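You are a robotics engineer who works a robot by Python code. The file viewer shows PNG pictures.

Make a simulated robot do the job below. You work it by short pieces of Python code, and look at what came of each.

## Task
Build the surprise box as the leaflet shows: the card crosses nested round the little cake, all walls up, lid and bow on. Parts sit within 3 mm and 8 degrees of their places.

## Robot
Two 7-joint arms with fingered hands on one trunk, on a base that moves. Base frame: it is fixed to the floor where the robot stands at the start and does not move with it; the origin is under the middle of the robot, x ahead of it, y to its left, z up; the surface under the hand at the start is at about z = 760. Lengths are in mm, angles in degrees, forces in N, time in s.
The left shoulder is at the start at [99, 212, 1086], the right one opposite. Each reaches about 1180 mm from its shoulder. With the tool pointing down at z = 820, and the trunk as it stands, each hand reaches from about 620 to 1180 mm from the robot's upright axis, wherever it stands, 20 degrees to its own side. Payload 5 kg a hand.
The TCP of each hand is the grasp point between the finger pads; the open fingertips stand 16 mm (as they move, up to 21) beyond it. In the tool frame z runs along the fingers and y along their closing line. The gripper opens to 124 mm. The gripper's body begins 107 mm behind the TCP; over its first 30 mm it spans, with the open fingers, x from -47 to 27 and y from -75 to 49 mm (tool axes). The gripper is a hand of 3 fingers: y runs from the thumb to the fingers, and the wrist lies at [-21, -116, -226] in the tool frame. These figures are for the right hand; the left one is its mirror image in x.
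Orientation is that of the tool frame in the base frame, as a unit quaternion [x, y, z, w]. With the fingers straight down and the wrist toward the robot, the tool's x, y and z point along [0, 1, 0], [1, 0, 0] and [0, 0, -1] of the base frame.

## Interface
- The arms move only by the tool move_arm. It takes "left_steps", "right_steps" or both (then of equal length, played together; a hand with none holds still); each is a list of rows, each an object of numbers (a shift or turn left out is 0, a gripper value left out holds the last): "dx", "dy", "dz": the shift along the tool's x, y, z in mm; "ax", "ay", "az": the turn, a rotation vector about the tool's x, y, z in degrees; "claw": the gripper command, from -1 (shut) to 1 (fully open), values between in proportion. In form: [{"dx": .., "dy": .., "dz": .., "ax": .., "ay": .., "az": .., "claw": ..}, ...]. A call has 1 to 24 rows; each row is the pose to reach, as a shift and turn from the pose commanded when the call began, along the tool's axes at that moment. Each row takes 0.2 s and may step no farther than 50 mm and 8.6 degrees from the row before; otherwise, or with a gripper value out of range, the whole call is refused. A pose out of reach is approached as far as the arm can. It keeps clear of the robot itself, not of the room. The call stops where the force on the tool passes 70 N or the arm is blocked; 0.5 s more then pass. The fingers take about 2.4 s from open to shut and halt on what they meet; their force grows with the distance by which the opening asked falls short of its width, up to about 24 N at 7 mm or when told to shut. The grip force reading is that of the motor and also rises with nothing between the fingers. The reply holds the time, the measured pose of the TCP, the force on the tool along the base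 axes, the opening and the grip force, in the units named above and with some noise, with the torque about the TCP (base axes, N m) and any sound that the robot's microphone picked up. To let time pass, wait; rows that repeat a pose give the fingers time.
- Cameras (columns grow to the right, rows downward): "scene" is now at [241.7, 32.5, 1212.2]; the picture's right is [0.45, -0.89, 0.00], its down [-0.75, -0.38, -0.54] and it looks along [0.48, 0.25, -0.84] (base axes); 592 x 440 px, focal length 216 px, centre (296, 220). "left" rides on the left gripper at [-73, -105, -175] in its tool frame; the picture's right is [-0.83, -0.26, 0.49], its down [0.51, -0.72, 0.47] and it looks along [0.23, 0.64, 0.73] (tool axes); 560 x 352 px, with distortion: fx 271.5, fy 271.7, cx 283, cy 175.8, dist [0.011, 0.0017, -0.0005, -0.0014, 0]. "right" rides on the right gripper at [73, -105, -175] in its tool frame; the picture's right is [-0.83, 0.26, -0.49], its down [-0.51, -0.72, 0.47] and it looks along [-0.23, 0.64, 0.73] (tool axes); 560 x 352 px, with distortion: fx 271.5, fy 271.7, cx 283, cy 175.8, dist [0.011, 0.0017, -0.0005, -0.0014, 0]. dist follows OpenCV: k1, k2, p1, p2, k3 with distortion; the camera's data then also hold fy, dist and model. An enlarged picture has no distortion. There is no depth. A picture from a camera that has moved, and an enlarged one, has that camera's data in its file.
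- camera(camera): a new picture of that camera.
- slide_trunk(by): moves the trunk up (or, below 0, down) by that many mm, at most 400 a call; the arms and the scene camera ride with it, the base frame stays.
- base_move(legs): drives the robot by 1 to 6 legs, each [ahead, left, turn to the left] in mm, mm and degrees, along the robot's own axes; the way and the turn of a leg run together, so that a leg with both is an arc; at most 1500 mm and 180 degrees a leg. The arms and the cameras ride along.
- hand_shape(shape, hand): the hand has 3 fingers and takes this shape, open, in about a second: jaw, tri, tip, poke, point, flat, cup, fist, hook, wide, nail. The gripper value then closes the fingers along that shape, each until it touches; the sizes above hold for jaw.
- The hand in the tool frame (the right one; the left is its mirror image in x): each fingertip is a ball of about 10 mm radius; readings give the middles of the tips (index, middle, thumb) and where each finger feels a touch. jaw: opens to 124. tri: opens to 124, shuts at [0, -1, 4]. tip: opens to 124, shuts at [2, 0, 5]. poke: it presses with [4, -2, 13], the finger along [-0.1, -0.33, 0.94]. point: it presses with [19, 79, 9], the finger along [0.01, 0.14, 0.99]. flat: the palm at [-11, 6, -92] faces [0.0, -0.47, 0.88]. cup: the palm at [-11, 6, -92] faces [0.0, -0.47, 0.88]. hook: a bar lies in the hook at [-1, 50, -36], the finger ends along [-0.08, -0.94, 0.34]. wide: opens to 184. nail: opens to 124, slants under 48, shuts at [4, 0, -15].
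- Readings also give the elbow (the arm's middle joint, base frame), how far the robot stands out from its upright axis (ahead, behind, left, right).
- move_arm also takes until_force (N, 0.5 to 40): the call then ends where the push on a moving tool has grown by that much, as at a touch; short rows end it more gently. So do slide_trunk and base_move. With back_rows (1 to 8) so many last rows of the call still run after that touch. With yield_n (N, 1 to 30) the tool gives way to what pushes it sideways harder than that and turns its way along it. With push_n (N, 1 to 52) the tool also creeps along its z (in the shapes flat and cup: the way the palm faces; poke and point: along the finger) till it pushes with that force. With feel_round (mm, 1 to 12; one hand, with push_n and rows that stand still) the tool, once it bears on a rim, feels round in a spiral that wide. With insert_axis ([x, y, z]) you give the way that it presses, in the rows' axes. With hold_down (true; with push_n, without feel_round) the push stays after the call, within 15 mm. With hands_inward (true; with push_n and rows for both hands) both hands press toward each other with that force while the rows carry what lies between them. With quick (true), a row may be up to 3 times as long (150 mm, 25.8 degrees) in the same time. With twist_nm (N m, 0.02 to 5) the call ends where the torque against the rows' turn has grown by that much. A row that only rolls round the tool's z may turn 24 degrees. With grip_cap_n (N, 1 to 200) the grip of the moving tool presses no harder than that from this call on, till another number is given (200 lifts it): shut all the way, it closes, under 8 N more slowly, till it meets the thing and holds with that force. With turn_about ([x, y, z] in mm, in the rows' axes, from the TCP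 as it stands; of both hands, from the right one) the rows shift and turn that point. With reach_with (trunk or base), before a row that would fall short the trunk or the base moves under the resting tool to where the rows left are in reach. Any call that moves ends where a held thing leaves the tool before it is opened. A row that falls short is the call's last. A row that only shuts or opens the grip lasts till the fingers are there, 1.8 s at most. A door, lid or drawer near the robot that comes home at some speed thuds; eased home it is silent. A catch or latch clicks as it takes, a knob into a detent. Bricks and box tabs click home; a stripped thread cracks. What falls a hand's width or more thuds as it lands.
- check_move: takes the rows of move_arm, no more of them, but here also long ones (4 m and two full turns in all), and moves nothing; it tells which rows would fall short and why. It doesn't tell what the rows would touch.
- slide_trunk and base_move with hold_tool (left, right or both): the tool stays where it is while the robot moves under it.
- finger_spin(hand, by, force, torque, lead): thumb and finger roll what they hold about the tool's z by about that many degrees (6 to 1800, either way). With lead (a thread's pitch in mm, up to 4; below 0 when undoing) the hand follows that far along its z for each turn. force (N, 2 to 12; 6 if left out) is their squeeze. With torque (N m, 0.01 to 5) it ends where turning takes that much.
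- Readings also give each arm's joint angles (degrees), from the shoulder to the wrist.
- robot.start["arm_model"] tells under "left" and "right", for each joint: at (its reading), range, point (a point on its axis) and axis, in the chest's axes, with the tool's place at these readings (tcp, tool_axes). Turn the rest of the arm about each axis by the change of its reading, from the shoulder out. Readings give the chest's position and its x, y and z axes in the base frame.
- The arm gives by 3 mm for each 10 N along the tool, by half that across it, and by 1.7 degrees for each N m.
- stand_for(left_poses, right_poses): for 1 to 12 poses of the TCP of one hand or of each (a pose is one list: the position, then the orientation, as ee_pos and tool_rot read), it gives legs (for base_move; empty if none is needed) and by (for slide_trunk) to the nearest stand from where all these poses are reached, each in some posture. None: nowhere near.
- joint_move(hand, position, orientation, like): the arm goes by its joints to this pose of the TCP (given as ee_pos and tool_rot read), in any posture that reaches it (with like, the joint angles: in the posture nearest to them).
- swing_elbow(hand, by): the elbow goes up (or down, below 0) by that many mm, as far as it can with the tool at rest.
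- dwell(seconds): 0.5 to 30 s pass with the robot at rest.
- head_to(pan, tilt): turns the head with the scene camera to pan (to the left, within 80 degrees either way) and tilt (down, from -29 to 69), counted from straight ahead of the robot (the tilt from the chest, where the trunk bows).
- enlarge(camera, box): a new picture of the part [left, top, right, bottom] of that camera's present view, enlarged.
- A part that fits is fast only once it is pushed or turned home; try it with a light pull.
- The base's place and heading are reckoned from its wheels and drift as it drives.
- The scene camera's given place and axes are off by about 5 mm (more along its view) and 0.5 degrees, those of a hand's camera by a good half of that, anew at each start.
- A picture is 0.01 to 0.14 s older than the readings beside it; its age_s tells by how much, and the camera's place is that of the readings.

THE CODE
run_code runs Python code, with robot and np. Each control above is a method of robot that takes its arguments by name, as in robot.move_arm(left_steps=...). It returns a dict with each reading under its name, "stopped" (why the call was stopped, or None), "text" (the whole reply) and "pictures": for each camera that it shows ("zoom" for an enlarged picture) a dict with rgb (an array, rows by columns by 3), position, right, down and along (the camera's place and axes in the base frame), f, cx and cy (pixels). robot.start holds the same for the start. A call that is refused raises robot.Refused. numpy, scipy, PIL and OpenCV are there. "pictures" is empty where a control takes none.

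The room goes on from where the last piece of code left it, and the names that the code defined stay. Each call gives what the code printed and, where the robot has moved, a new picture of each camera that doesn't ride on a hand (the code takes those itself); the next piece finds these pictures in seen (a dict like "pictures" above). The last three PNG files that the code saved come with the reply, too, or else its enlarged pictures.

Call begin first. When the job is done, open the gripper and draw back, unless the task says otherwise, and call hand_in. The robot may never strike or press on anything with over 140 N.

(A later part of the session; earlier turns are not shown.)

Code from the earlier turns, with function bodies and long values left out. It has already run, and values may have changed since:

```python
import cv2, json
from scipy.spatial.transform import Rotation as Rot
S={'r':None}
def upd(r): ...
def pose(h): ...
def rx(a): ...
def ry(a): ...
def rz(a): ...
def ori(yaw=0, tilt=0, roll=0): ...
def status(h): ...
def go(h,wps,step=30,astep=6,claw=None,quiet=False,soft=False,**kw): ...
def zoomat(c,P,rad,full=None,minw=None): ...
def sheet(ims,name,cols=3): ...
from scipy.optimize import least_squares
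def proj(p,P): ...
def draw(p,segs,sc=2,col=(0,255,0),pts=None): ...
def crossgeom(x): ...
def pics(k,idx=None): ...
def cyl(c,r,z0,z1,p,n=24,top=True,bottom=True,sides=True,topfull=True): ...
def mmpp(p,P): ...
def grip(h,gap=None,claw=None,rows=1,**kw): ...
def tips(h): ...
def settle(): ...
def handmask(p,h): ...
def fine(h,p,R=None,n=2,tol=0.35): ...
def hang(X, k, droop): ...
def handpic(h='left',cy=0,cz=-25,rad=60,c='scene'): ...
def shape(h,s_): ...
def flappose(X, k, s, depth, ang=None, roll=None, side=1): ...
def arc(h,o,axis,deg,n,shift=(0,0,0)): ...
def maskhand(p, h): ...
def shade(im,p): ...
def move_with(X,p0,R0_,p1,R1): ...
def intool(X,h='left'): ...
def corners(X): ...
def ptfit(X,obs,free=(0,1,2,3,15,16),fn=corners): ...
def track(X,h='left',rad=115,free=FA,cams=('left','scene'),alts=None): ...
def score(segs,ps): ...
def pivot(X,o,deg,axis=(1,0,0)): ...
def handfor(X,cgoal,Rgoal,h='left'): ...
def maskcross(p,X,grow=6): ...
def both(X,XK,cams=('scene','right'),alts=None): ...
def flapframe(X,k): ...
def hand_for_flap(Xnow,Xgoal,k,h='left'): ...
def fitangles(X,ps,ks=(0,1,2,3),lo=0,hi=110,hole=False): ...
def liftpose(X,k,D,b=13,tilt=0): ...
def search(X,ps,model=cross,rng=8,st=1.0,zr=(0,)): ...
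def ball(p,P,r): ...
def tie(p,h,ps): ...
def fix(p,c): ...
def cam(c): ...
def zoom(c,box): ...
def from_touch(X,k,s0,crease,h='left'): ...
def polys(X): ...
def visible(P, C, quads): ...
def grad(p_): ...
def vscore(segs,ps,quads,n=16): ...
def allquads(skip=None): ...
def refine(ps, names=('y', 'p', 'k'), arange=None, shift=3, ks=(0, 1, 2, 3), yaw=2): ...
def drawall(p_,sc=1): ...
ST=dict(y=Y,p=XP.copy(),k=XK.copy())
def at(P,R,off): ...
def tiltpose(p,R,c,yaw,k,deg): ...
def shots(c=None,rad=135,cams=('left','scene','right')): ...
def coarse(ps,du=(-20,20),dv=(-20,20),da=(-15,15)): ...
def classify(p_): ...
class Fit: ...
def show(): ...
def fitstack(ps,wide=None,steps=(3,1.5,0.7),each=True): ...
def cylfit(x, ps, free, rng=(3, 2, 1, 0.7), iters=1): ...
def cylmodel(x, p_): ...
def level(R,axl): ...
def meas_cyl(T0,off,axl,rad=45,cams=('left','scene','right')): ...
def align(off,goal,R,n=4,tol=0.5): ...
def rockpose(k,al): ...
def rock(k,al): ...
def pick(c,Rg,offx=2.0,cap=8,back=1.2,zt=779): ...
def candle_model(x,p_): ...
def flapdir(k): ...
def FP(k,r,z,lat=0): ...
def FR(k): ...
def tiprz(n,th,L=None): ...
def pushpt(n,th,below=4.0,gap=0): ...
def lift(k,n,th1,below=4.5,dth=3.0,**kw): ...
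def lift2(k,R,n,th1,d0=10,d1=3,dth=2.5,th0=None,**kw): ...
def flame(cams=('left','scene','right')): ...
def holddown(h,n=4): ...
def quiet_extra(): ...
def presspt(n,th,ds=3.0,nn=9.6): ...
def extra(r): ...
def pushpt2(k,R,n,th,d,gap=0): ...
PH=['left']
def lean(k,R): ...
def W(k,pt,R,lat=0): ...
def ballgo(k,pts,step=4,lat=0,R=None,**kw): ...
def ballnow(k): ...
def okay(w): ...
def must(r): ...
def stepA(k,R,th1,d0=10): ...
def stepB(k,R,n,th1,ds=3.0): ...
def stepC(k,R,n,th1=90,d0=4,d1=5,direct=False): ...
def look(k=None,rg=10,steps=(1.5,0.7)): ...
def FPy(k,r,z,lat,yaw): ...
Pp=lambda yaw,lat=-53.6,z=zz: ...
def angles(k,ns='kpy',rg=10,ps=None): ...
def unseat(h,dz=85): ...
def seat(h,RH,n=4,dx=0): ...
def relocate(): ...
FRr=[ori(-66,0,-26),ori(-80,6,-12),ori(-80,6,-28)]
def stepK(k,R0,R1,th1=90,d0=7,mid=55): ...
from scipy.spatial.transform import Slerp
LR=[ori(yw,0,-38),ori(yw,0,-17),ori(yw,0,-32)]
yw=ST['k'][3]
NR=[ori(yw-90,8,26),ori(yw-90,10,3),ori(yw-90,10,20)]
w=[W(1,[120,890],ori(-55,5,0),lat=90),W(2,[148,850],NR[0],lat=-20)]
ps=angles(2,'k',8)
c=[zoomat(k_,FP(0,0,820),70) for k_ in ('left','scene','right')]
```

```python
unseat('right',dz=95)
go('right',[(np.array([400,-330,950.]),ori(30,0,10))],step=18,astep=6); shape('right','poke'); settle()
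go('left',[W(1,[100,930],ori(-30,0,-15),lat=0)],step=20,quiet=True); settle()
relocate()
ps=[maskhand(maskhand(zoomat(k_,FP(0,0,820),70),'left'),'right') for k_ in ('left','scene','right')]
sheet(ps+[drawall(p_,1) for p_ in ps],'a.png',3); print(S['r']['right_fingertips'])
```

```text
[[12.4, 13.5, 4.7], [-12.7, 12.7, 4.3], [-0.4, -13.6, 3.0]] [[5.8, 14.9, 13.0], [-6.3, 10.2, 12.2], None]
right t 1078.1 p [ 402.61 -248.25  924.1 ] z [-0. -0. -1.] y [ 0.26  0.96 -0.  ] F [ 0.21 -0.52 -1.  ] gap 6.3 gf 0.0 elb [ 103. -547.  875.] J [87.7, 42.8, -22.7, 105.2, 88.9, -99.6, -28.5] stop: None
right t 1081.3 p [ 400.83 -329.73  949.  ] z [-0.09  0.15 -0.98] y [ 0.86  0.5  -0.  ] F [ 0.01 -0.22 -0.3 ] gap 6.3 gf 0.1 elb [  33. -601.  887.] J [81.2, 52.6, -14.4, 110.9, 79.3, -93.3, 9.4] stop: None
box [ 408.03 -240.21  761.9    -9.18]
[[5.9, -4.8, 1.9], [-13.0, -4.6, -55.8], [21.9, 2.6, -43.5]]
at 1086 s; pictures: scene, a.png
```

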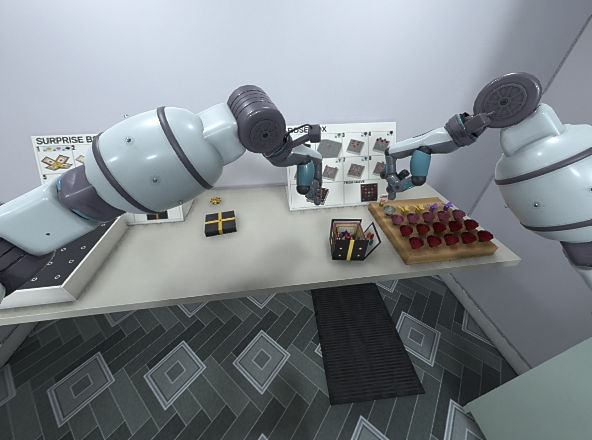

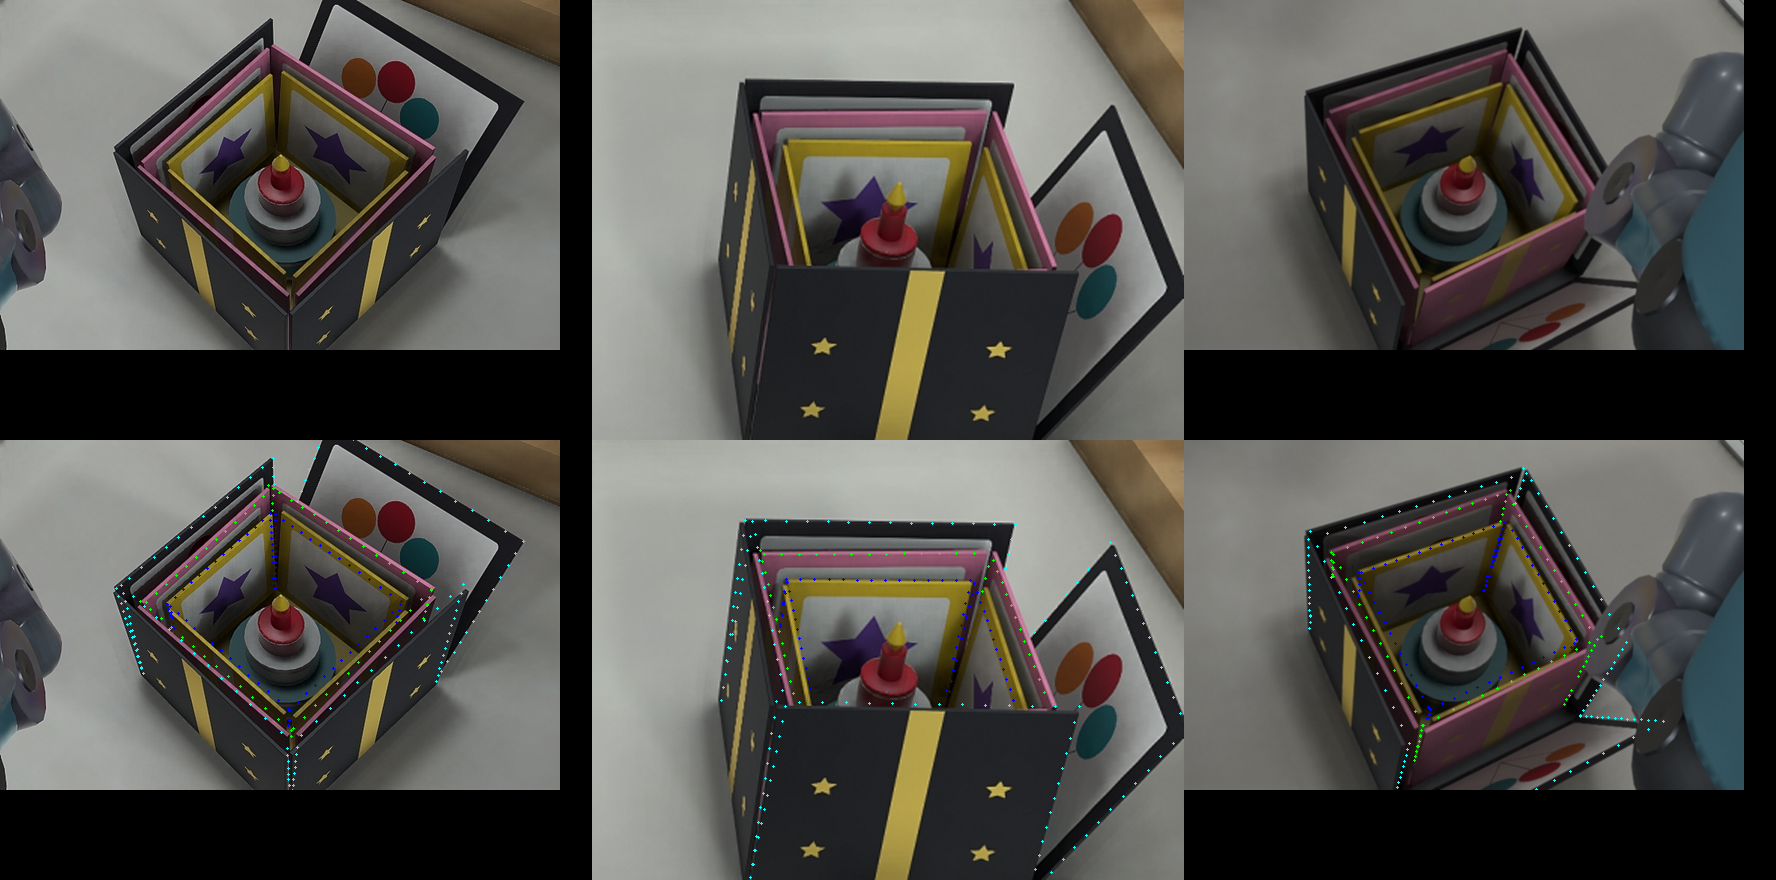

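```python
r=settle(); print(r['right_fingertips'],r.get('right_touch'))
shape('right','jaw'); settle(); shape('right','poke'); settle(); r=settle(); r=settle(); print(r['right_fingertips'],r.get('right_touch'))
status('right')
```

```text
[[5.9, -4.8, 1.9], [-13.0, -4.6, -55.8], [21.9, 2.6, -43.5]] None
[[5.6, 0.8, 3.8], [-12.9, -4.3, -57.3], [7.7, -4.8, -50.2]] None
right t 1090.8 p [ 400.61 -329.74  949.  ] z [-0.09  0.15 -0.98] y [ 0.86  0.51 -0.01] F [-0.08 -0.18  0.1 ] gap 0.2 gf 0.2 elb [  32. -602.  886.] J [81.2, 52.6, -14.4, 110.9, 79.3, -93.4, 9.4] stop: None
at 1091 s; pictures: scene
```

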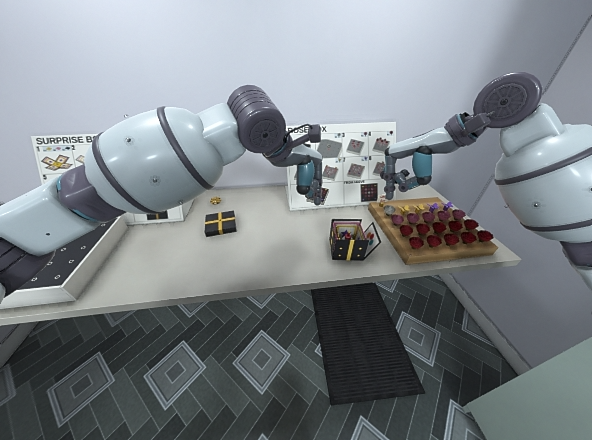

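```python
yw=ST['k'][3]; PH[0]='left'; Rl=ori(yw,0,-38)
go('left',[W(1,[95,850],Rl),W(1,[66,800],Rl)],step=12,astep=5,quiet=True)
must(ballgo(1,[[56.5,795]],R=Rl,step=2,until_force=3,quiet=True)); settle(); print(ballnow(1))
PH[0]='right'; Rr=ori(yw,0,28)
go('right',[W(3,[105,875],Rr)],step=15,astep=5)
stepC(3,Rr,'k',89.5,d0=5,d1=5,direct=True)
PH[0]='left'; ballgo(1,[[70,797],[110,860]],R=Rl,step=10,quiet=True); go('left',[W(1,[100,930],ori(-30,0,-15),lat=0)],step=20,quiet=True)
PH[0]='right'; go('right',[(np.array([400,-325,950.]),ori(20,0,10))],step=18,astep=6); settle()
relocate()
ps=[maskhand(maskhand(zoomat(k_,FP(0,0,820),70),'left'),'right') for k_ in ('left','scene','right')]
sheet(ps+[drawall(p_,1) for p_ in ps],'a.png',3)
```

```text
[ 57.27 794.76   0.78]
right t 1099.9 p [ 386.37 -350.75  876.9 ] z [ 0.08  0.47 -0.88] y [ 0.99 -0.16  0.01] F [ 0.3  -0.56  0.4 ] gap 0.2 gf 0.0 elb [ -77. -617.  818.] J [55.1, 54.2, 1.5, 122.2, 63.2, -80.2, 48.2] stop: None
lift k 3 ball [ 56.69 837.77   0.63] goal [ 55.05 837.46] None
right t 1118.9 p [ 399.09 -324.1   949.  ] z [-0.06  0.16 -0.98] y [0.94 0.34 0.  ] F [ 1.18  0.48 -0.4 ] gap 0.2 gf 0.1 elb [  22. -606.  885.] J [80.2, 53.5, -14.7, 115.1, 73.1, -92.4, 20.9] stop: None
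box [ 407.33 -239.21  761.9    -9.67]
at 1119 s; pictures: scene, a.png
```

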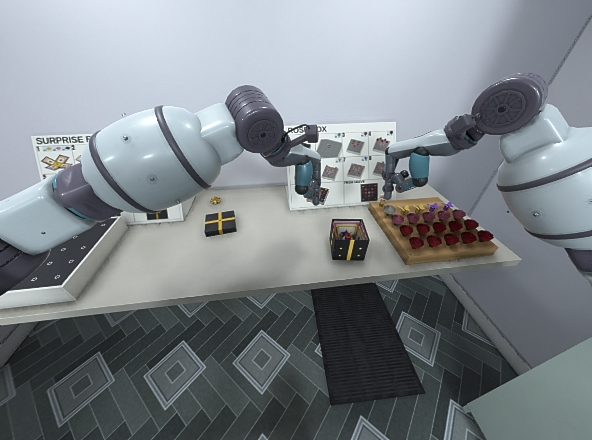

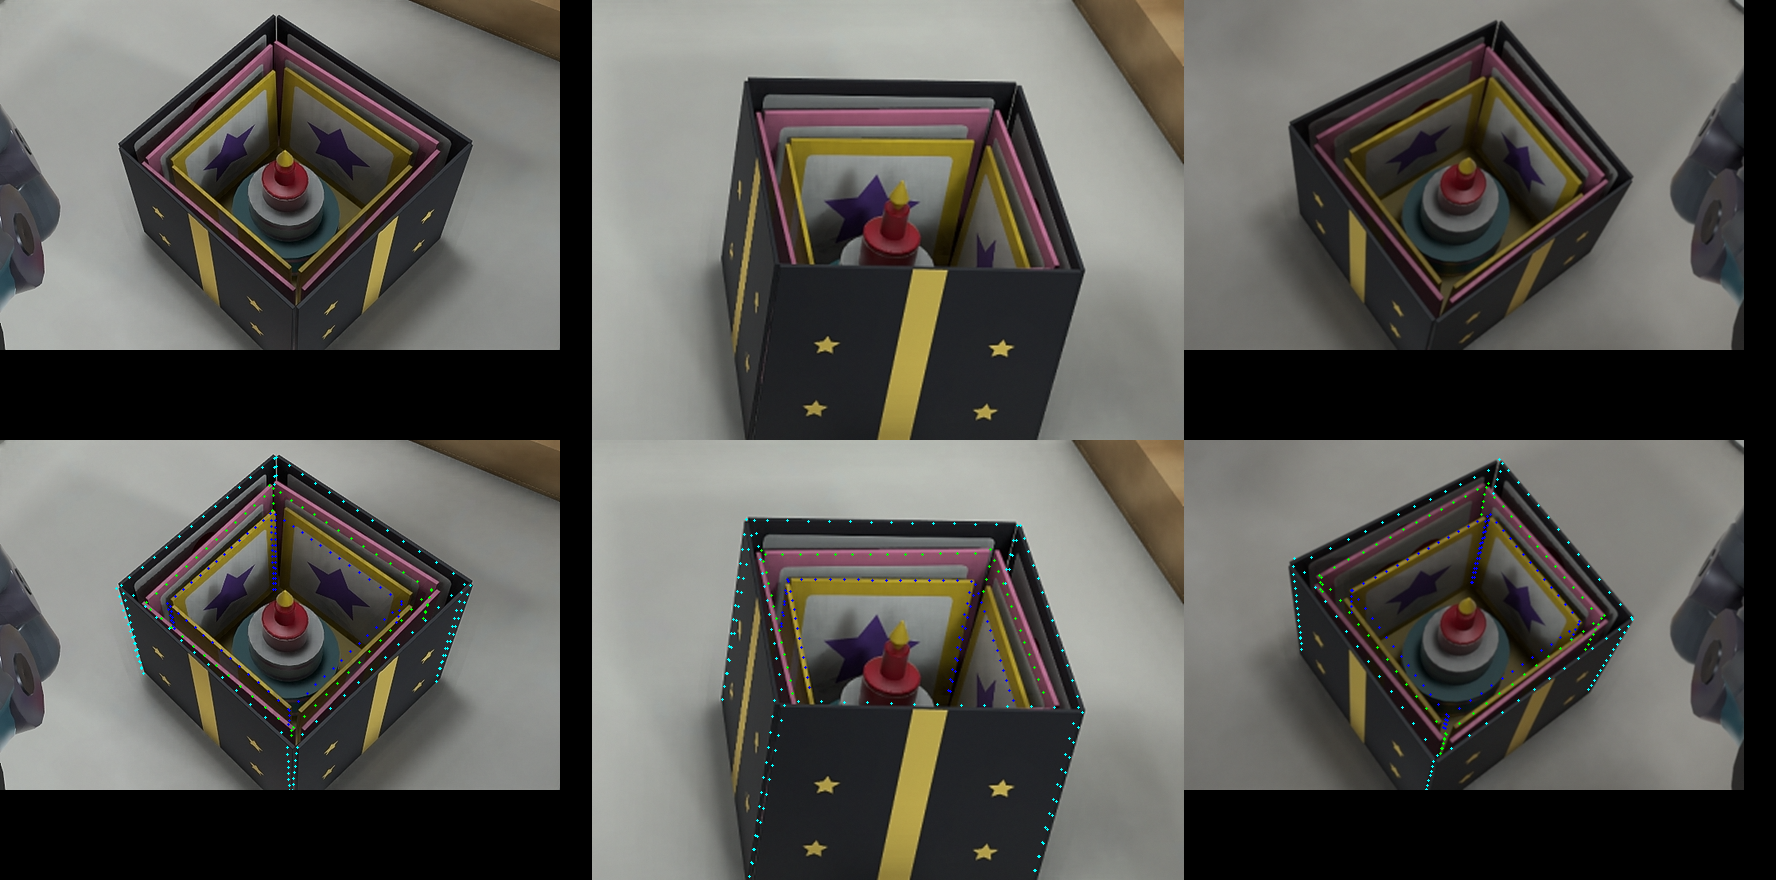

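```python
def rect(p,c,yaw,z,half=55,s=5):
    g=np.arange(-half*s,half*s)/s+0.5/s; X,Y=np.meshgrid(g,g); a=np.radians(yaw); e=np.array([np.cos(a),np.sin(a)]); f=np.array([-e[1],e[0]])
    P=c[:2]+(-Y[...,None])*e+(-X[...,None])*f; P=np.concatenate([P,np.full(P.shape[:2]+(1,),z)],2)
    uv=proj(p,P.reshape(-1,3)).reshape(P.shape[0],P.shape[1],2).astype(np.float32)
    return cv2.remap(p['rgb'],uv[...,0],uv[...,1],cv2.INTER_CUBIC)
def sq(im,a,col,half=55,s=5):
    c=half*s; q=int(round(a*s))
    for t in range(-q,q,14):
        for (x,y) in ((c+t,c-q),(c+t,c+q),(c-q,c+t),(c+q,c+t)): cv2.circle(im,(x,y),1,col,-1)
    return im
ims=[]
for p_ in (ps[0],ps[2]):
    for n,col in (('y',(0,0,255)),('p',(0,255,0)),('k',(0,255,255))):
        X=ST[n]; im=rect(p_,ST['k'][:3],X[3],X[2]+X[5]); im=np.clip(im*1.35,0,255).astype(np.uint8); ims.append(sq(im,X[4],col))
sheet(ims,'a.png',3); show()
```

```text
y [ 408.4 -239.7   -8.8] [89.  90.5 90.  89.5]
p [ 408.2 -239.5   -7.7] [92.  89.5 90.5 90.5]
k [ 407.3 -239.2   -9.7] [90.  92.  91.5 89.5]
at 1119 s; pictures: a.png
```

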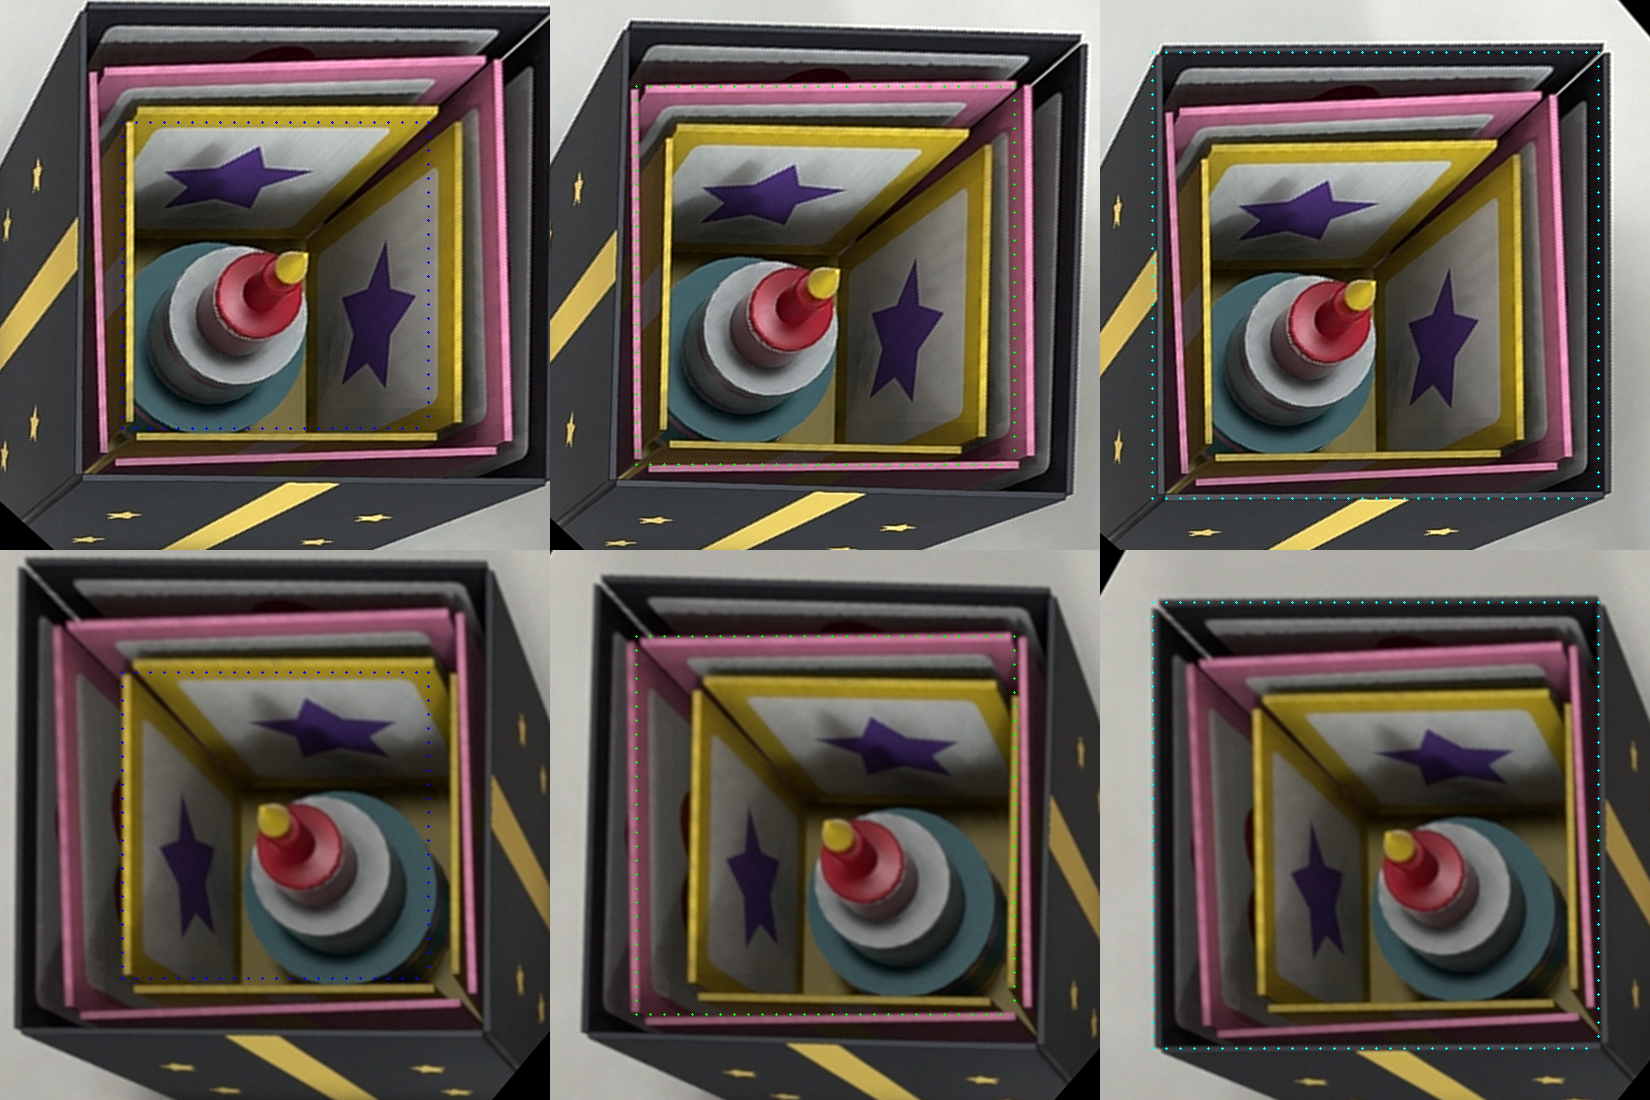

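```python
go('right',[(np.array([430,-400,1010.]),ori(25,5,5))],step=18,astep=6)
PH[0]='left'
go('left',[(np.array([480,-40,930.]),ori(-50))],step=25,quiet=True); shape('left','jaw')
grip('left',claw=1,grip_cap_n=200)
go('left',[(np.array([560,150,880.]),ori(-83))],step=25); settle()
LD=np.array([578,142,780.4,7,48.5,20,0,0.])
def lidpts(x):
    Rr=rx(x[6])@ry(x[7])@rz(x[3]); a=x[4]; T_=np.array([[a,a,0],[-a,a,0],[-a,-a,0],[a,-a,0]]); return x[:3]+T_@Rr.T, x[:3]+(T_-[0,0,x[5]])@Rr.T, Rr
def lidsegs(x,p_,top=True):
    T_,B_,Rr=lidpts(x); s_=[[T_[i],T_[(i+1)%4]] for i in range(4)] if top else []; vis=[]
    for i in range(4):
        m=(T_[i]+T_[(i+1)%4])/2; vis.append((p_['position']-m)@(m-x[:3])>0)
        if vis[-1]: s_.append([B_[i],B_[(i+1)%4]])
    for i in range(4):
        if vis[i] or vis[i-1]: s_.append([T_[i],B_[i]])
    return np.array(s_)
ps=[maskhand(zoomat(k_,LD[:3]-[0,0,8],75),'left') for k_ in ('left','scene')]
sheet([draw(p_,lidsegs(LD,p_),1.5) for p_ in ps],'a.png',2)
```

```text
right t 1122.2 p [ 430.64 -398.98 1007.9 ] z [ 0.04  0.12 -0.99] y [0.9  0.42 0.09] F [ 0.2 -0.3 -0.7] gap 0.2 gf 0.1 elb [  28. -620.  917.] J [85.4, 55.9, -12.2, 106.6, 76.8, -92.0, 6.1] stop: None
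left t 1127.3 p [558.65 150.59 881.5 ] z [ 0.   -0.01 -1.  ] y [ 0.13 -0.99  0.01] F [0.66 0.26 0.6 ] gap 117.6 gf 0.0 elb [ 185.  474. 1002.] J [113.7, 39.2, -63.3, 76.1, 103.4, -79.9, -48.6] stop: None
at 1128 s; pictures: scene, a.png
```

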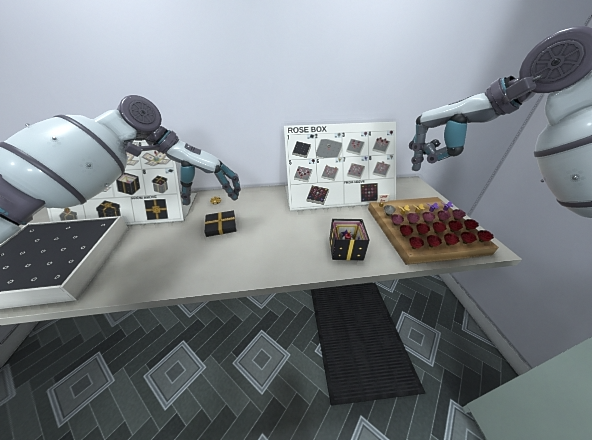

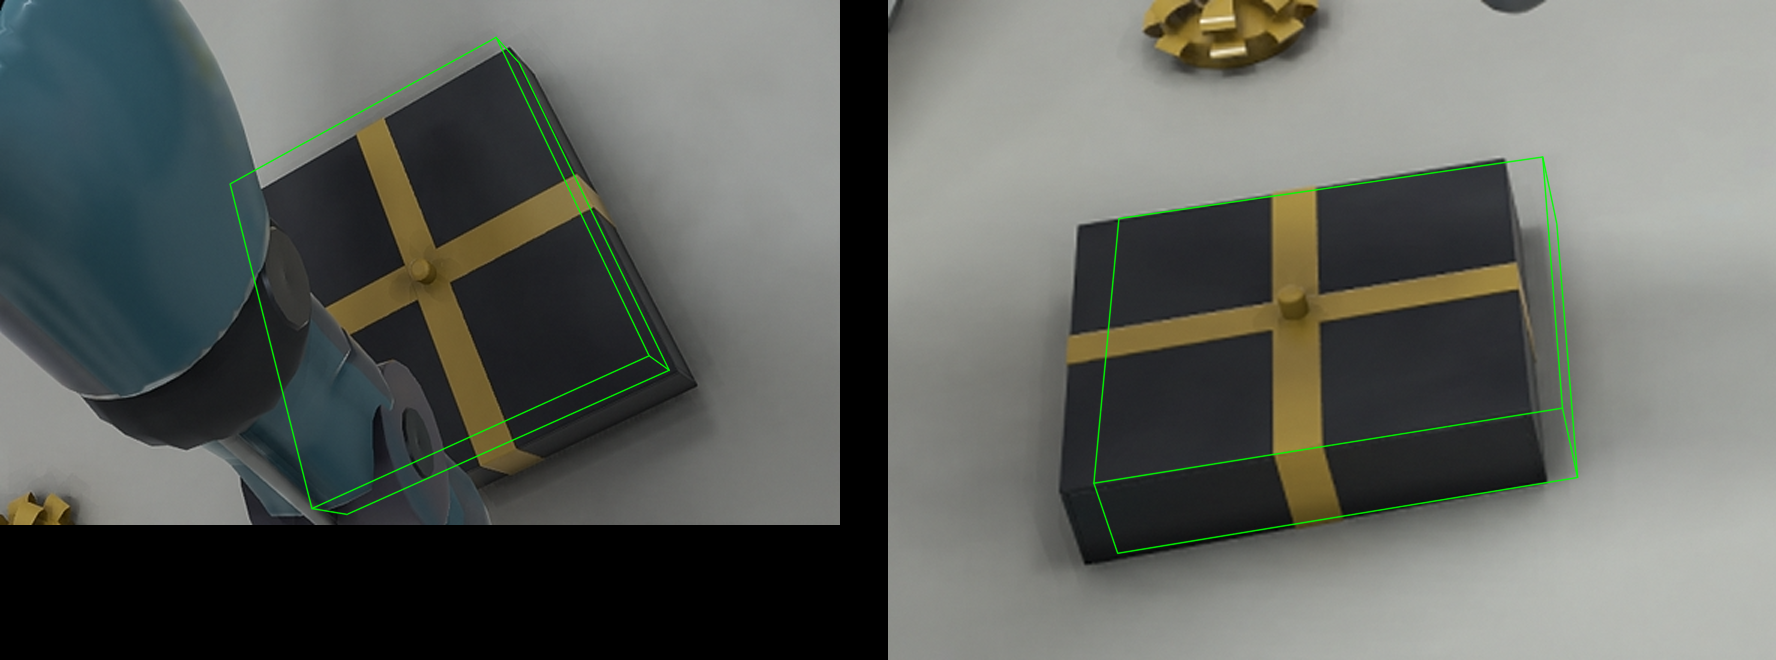

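```python
def gfit(model,x,ps,free,rng=(4,2.5,1.5,0.8),ns=12,pw=0.03,verbose=True,minc=5):
    x=np.array(x,float); free=list(free); x0=x.copy(); ts=np.linspace(0.06,0.94,ns)
    ims=[cv2.GaussianBlur(p_['rgb'].astype(np.float32),(0,0),0.9) for p_ in ps]
    def P_(x,p_):
        s0=np.array(model(x,p_)); A=s0[:,0][:,None]; B=s0[:,1][:,None]; P=(A*(1-ts)[None,:,None]+B*ts[None,:,None]).reshape(-1,3)
        D=np.repeat(s0[:,1]-s0[:,0],ns,0); L=np.linalg.norm(D,axis=1); return P,D/L[:,None],L
    for rg in rng:
        M=[]
        for p_,im in zip(ps,ims):
            P,D,L=P_(x,p_); uv=proj(p_,P); t2=proj(p_,P+D*.3)-uv; t2/=np.linalg.norm(t2,axis=1)[:,None]+1e-9; nn=np.stack([-t2[:,1],t2[:,0]],1); sc=mmpp(p_,P.mean(0))
            k=np.linspace(-1,1,41); X=uv[:,None]+(k*max(rg/sc,1.5))[None,:,None]*nn[:,None]
            sm=lambda X: cv2.remap(im,X[...,0].astype(np.float32),X[...,1].astype(np.float32),cv2.INTER_LINEAR)
            g=np.linalg.norm(sm(X+nn[:,None])-sm(X-nn[:,None]),axis=2); j=(g*np.exp(-.5*k**2)).argmax(1); H,W_=im.shape[:2]; gj=g[np.arange(len(j)),j]
            ok=(j>0)&(j<40)&(gj>minc)&(uv[:,0]>2)&(uv[:,0]<W_-3)&(uv[:,1]>2)&(uv[:,1]<H-3)
            if 'mask' in p_: ok&=p_['mask'][np.clip(uv[:,1].astype(int),0,H-1),np.clip(uv[:,0].astype(int),0,W_-1)]
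            M.append((ok,X[np.arange(len(j)),j],nn,sc*np.sqrt(np.minimum(L,80)/80)*np.sqrt(np.minimum(gj,40)/40),len(P)))
        def rs(y):
            xx=x.copy(); xx[free]=y; out=[]
            for p_,(ok,tg,nn,sc,n0) in zip(ps,M):
                Q=P_(xx,p_)[0]
                if len(Q)!=n0: Q=P_(x,p_)[0]
                out.append((((proj(p_,Q)-tg)*nn).sum(1)*sc)[ok])
            return np.concatenate(out+[(y-x0[free])*pw])
        sol=least_squares(rs,x[free],loss='cauchy',f_scale=max(rg/5,0.2)); x[free]=sol.x
    if verbose: print('gfit',x.round(2),'n',len(sol.fun),'med',np.median(np.abs(sol.fun)).round(2))
    return x
def lidmodel(x,p_):
    T_,B_,Rr=lidpts(x); a=x[4]; w=x[8]; s_=list(lidsegs(x,p_))
    for sg in (1,-1):
        for lo,hi in ((-a,-w-3),(w+3,a)):
            s_.append(x[:3]+np.array([[lo,sg*w,0],[hi,sg*w,0]])@Rr.T); s_.append(x[:3]+np.array([[sg*w,lo,0],[sg*w,hi,0]])@Rr.T)
    return np.array(s_)
LD=np.array([576,150,780.4,7,48.5,20,0,0,4.6])
LD=gfit(lidmodel,LD,ps,[0,1,3],rng=(5,3,2))
LD=gfit(lidmodel,LD,ps,[0,1,2,3,4,5,8],rng=(2,1.2,0.8))
for p_ in ps: gfit(lidmodel,LD,[p_],[0,1,3],rng=(2,1.2,0.8))
sheet([draw(p_,lidmodel(LD,p_),1.5) for p_ in ps],'a.png',2)
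```

```text
gfit [573.66 148.92 780.4    8.53  48.5   20.     0.     0.     4.6 ] n 288 med 0.29
gfit [573.11 148.73 783.77   8.22  48.45  21.22   0.     0.     5.01] n 356 med 0.09
gfit [572.95 149.12 783.77   8.28  48.45  21.22   0.     0.     5.01] n 149 med 0.04
gfit [573.47 148.68 783.77   8.25  48.45  21.22   0.     0.     5.01] n 207 med 0.08
at 1128 s; pictures: a.png
```

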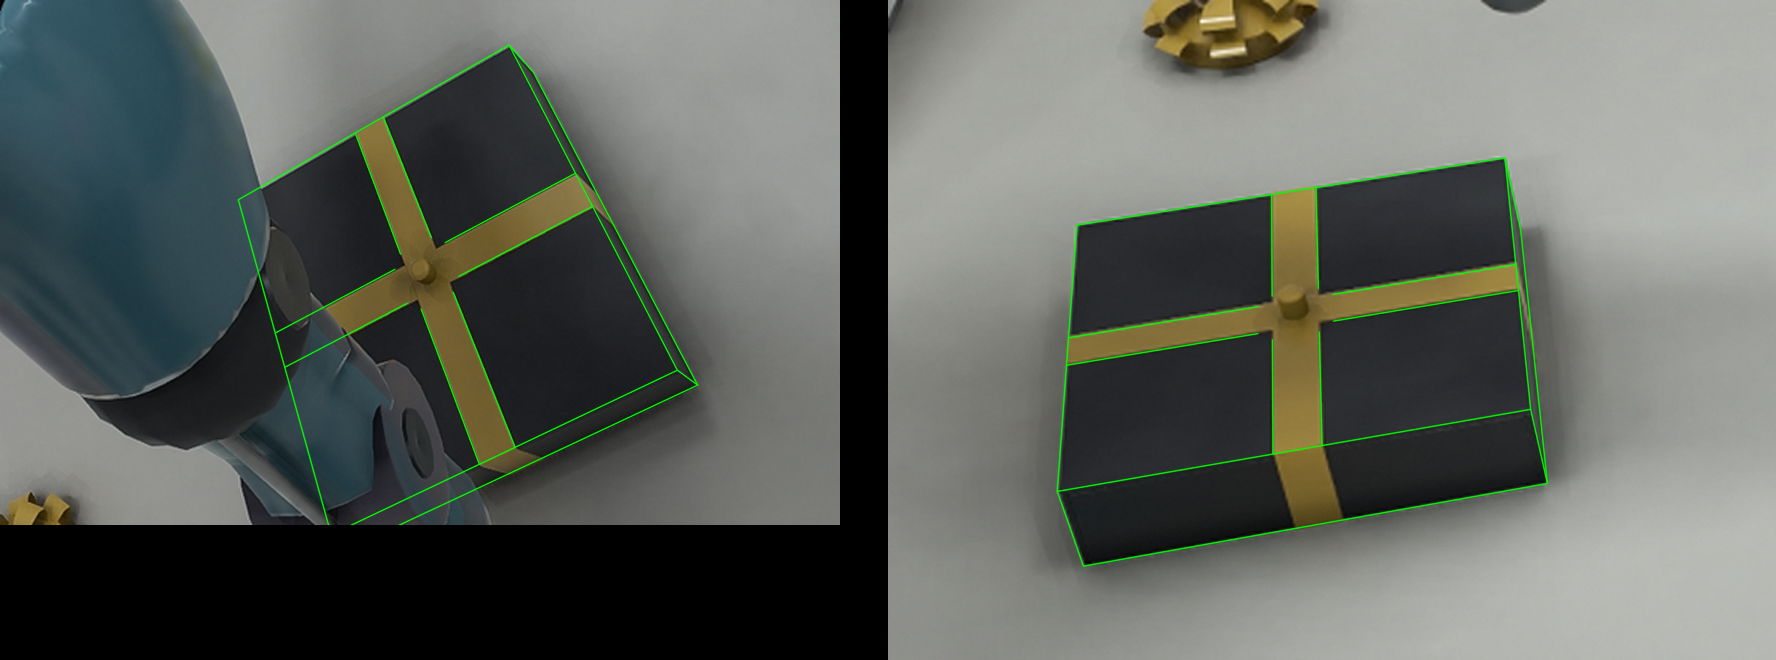

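```python
Rg=ori(LD[3]-90)
pg=at([LD[0],LD[1],779],Rg,[2.0,-0.5,0])
grip('left',gap=114)
go('left',[(pg+[0,0,40],Rg)],step=15,quiet=True); fine('left',pg+[0,0,30],Rg,n=1)
must(go('left',[(pg+[0,0,3],Rg)],step=4,until_force=3,quiet=True))
r=go('left',[(pg+[0,0,-7],Rg)],step=1.0,until_force=1.5,quiet=True); zb=pose('left')[0][2]; print('touch z',zb,r['stopped'] is not None)
fine('left',[pg[0],pg[1],zb+1.5],Rg,n=2)
r=grip('left',gap=80,rows=3,grip_cap_n=7); r=settle(); status('left'); print(r['left_fingertips'],r.get('left_touch'))
p,R=pose('left'); go('left',[(p+[0,0,40],R)],step=6); r=settle(); print(r.get('left_touch'))
p2,R2_=pose('left')
x=LD.copy(); x[:3]+=p2-p
ps=[maskhand(zoomat(k_,x[:3]-[0,0,8],75),'left') for k_ in ('left','scene')]
x=gfit(lidmodel,x,ps,[0,1,2,3,6,7],rng=(4,2.5,1.5,0.8))
sheet([draw(p_,lidmodel(x,p_),1.5) for p_ in ps],'a.png',2)
```

```text
left t 1133.7 p [570.91 147.99 809.2 ] z [-0.01  0.   -1.  ] y [ 0.14 -0.99 -0.  ] F [-0.61  0.37 -0.9 ] gap 116.1 gf 0.0 elb [185. 462. 972.] J [109.3, 37.8, -64.4, 73.4, 101.2, -76.2, -51.4] stop: None
  >> stopped in row 9 (left hand): the force on the tool changed by as much as was asked; the commanded pose now lies on the row's line, as far along as the tool got
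touch z 775.1 True
left t 1140.6 p [572.09 145.65 777.4 ] z [ 0.    0.01 -1.  ] y [ 0.14 -0.99 -0.01] F [ 0.03 -0.45 -1.  ] gap 115.7 gf 0.0 elb [182. 463. 956.] J [107.7, 37.7, -65.5, 73.2, 100.3, -73.9, -52.7] stop: None
left t 1142.5 p [572.09 145.65 777.3 ] z [ 0.    0.01 -1.  ] y [ 0.14 -0.99 -0.01] F [-0.05 -0.63  0.1 ] gap 99.0 gf 7.2 elb [182. 463. 956.] J [107.7, 37.7, -65.5, 73.2, 100.3, -73.9, -52.7] stop: None
[[-8.9, 60.7, 6.5], [15.6, 58.4, 5.4], [0.1, -54.9, 4.2]] [None, [15.6, 50.7, 4.7], [0.4, -46.0, 4.7]]
left t 1144.2 p [570.74 147.09 817.1 ] z [ 0.01  0.01 -1.  ] y [ 0.14 -0.99 -0.01] F [0.73 0.45 0.4 ] gap 99.0 gf 7.2 elb [186. 462. 974.] J [109.9, 37.7, -64.2, 73.7, 100.7, -76.7, -51.4] stop: None
[None, [16.3, 50.8, 5.2], [-1.4, -45.9, 4.3]]
gfit [572.68 152.08 824.51   8.26  48.45  21.22  -0.12   0.09   5.01] n 143 med 0.07
at 1145 s; pictures: scene, a.png
```

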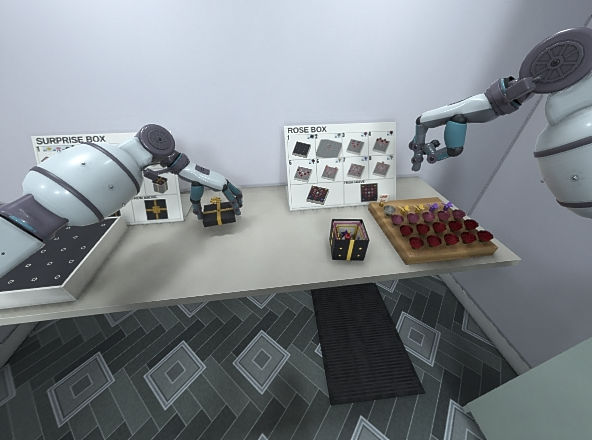

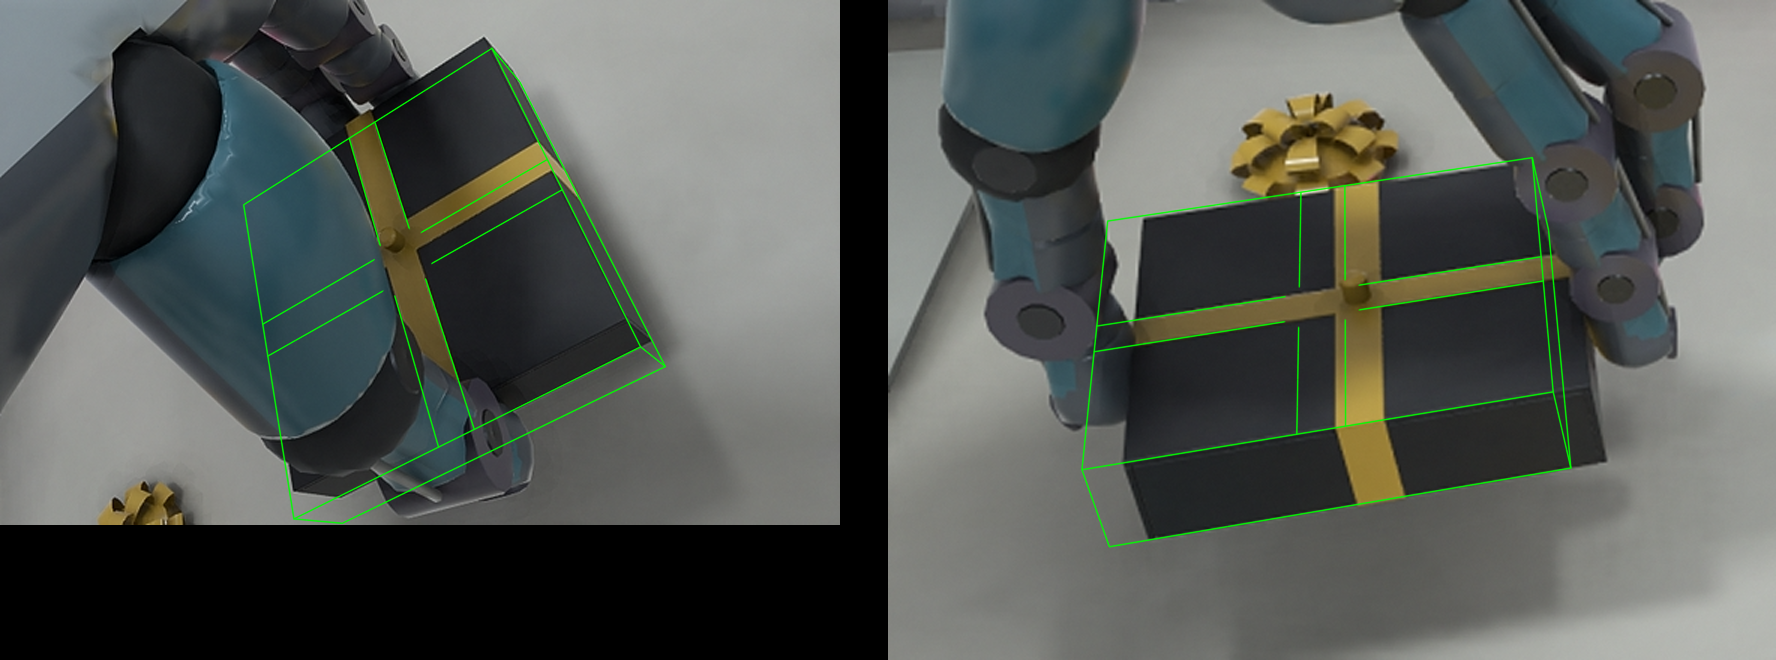

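```python
r=grip('left',claw=-1,rows=3,grip_cap_n=9); r=settle(); status('left'); print(r['left_fingertips'],r.get('left_touch'))
r=upd(robot.dwell(seconds=1.5)); print(r['left_fingertips'],r.get('left_touch'))
p,R=pose('left'); x[:3]=p+R@np.array([1.0,2.4,-7.0]); x[3]=8.26
ps=[maskhand(zoomat(k_,x[:3]-[0,0,8],75),'left') for k_ in ('left','scene')]
x=gfit(lidmodel,x,ps,[0,1,3],rng=(4,2.5))
x=gfit(lidmodel,x,ps,[0,1,2,3,6,7],rng=(2.5,1.5,0.8))
sheet([draw(p_,lidmodel(x,p_),1.5) for p_ in ps],'a.png',2)
```

```text
left t 1146.0 p [570.74 147.09 816.8 ] z [ 0.01  0.01 -1.  ] y [ 0.14 -0.99 -0.01] F [ 0.01 -0.22  0.1 ] gap 95.6 gf 8.9 elb [186. 462. 974.] J [109.8, 37.7, -64.2, 73.7, 100.7, -76.7, -51.4] stop: None
[[-8.2, 59.1, 6.2], [14.6, 58.8, 4.7], [1.1, -54.9, 3.7]] [[-9.4, 51.0, 1.6], [15.5, 51.7, 4.9], [1.2, -46.0, 3.2]]
[[-8.2, 59.1, 6.2], [14.6, 58.8, 4.7], [-0.9, -54.8, 2.8]] [[-9.4, 50.9, 1.4], [14.8, 51.4, 5.2], [0.1, -46.1, 3.4]]
gfit [574.49 144.76 823.79   8.25  48.45  21.22  -0.12   0.09   5.01] n 253 med 0.25
gfit [574.08 144.52 824.63   8.38  48.45  21.22  -0.43   1.94   5.01] n 232 med 0.07
at 1148 s; pictures: scene, a.png
```

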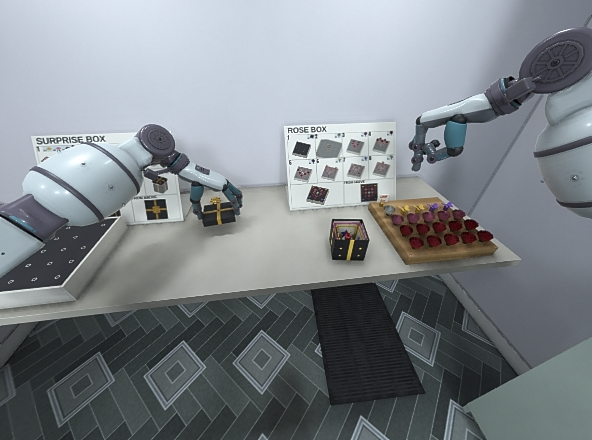

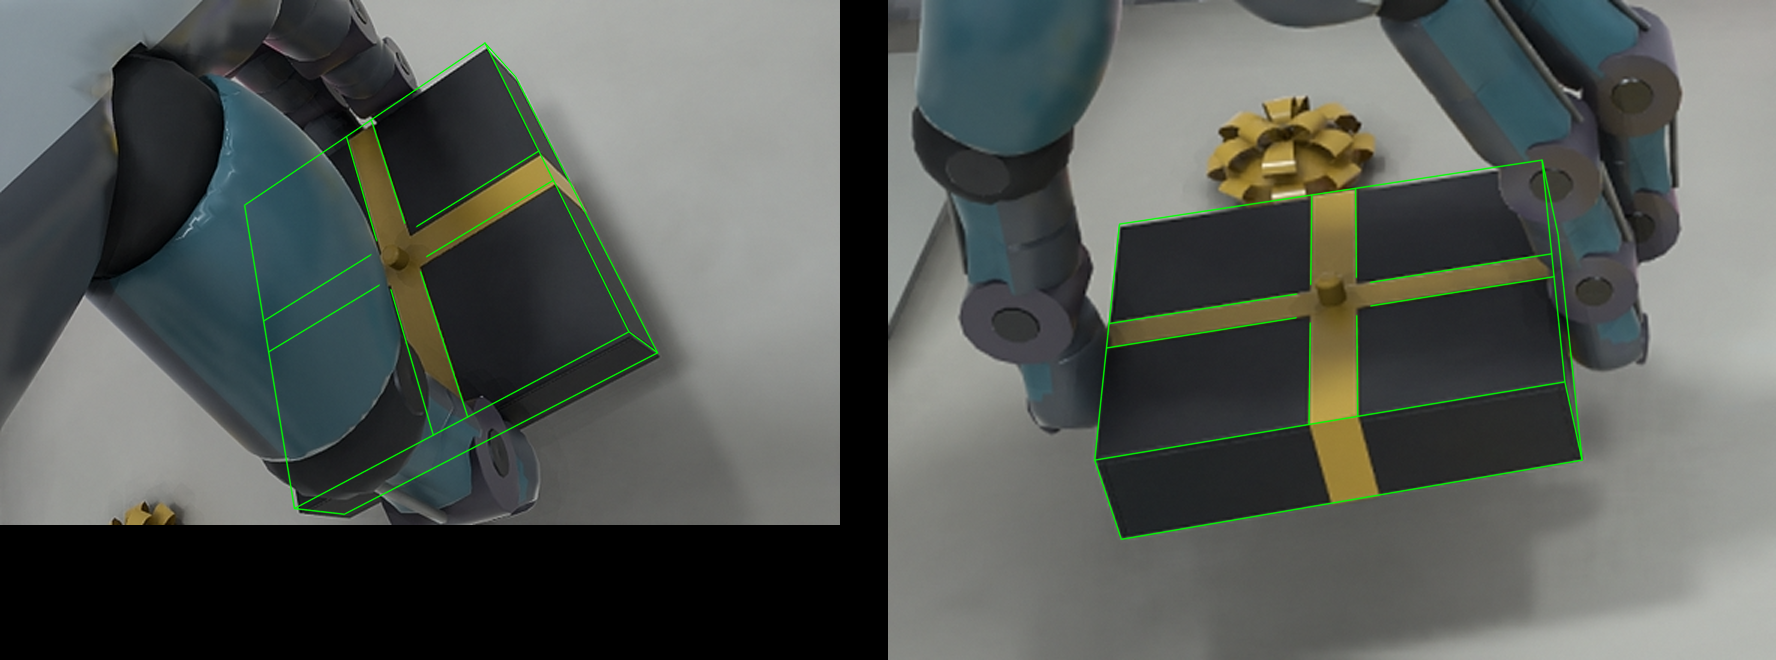

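```python
p,R=pose('left'); Lr=rx(x[6])@ry(x[7])@rz(x[3]); loff=R.T@(x[:3]-p); lrel=R.T@Lr
def lidnow():
    p,R=pose('left'); y=LD.copy(); y[:3]=p+R@loff; e=Rot.from_matrix(R@lrel).as_euler('XYZ',degrees=True); y[6],y[7],y[3]=e; return y
def lidpose(c,yaw,tu=0,tv=0):
    R=rx(tu)@ry(tv)@rz(yaw)@lrel.T; return (np.array(c,float)-R@loff,R)
BX=np.array([407.5,-239.3,842.6,-9.5,45.4,82.2,0,0,5.0])
def boxmodel(x,p_):
    T_,B_,Rr=lidpts(x); s_=[]; vis=[]
    for i in range(4):
        m=(T_[i]+T_[(i+1)%4])/2; vis.append((p_['position']-m)@(m-x[:3])>0)
        if vis[-1]:
            s_.append([B_[i],B_[(i+1)%4]]); s_.append([T_[i],T_[(i+1)%4]]); d=(T_[i]-m)/x[4]
            for sg in (1,-1): s_.append([m+d*sg*x[8],m+d*sg*x[8]-Rr[:,2]*x[5]])
    for i in range(4):
        if vis[i]!=vis[i-1]: s_.append([T_[i],B_[i]])
    return np.array(s_)
ps=[maskhand(zoomat(k_,BX[:3]-[0,0,35],80),'right') for k_ in ('scene','right')]
BX=gfit(boxmodel,BX,ps,[0,1,3],rng=(3,2,1.2))
BXf=gfit(boxmodel,BX,ps,[0,1,2,3,4,5,8],rng=(2,1.2,0.8))
for p_ in ps: gfit(boxmodel,BXf,[p_],[0,1,3],rng=(2,1.2,0.8))
ims=[draw(p_,boxmodel(BXf,p_),1) for p_ in ps]
print(lidnow())
go('left',[lidpose([560,120,905],5),lidpose([BX[0],BX[1],895],BX[3])],step=18,astep=4); r=settle(); print(r.get('left_touch'))
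x=lidnow()
ps=[maskhand(maskhand(zoomat(k_,BX[:3]-[0,0,5],105),'right'),'left') for k_ in ('left','scene','right')]
sheet([draw(p_,np.concatenate([boxmodel(BXf,p_),lidmodel(x,p_)]),1) for p_ in ps]+ims,'a.png',3)
```

```text
gfit [ 408.26 -239.88  842.6    -9.4    45.4    82.2     0.      0.      5.  ] n 240 med 0.18
gfit [ 408.19 -239.78  843.     -9.28   45.28   81.36    0.      0.      5.12] n 237 med 0.13
gfit [ 408.22 -239.8   843.     -9.33   45.28   81.36    0.      0.      5.12] n 117 med 0.09
gfit [ 408.14 -239.83  843.     -9.19   45.28   81.36    0.      0.      5.12] n 121 med 0.15
[574.08 144.52 824.63   8.38  48.45  21.22  -0.43   1.94   5.01]
left t 1154.0 p [ 408.17 -238.22  887.4 ] z [ 0.04  0.   -1.  ] y [-0.17 -0.98 -0.01] F [ 0.05 -0.13  0.6 ] gap 97.1 gf 8.4 elb [ 268.  265. 1001.] J [116.7, 12.3, -71.1, 86.8, 94.2, -72.7, -29.6] stop: None
[[-7.7, 51.4, 1.3], [14.4, 50.9, 4.6], [0.1, -46.1, 4.3]]
at 1155 s; pictures: scene, a.png
```

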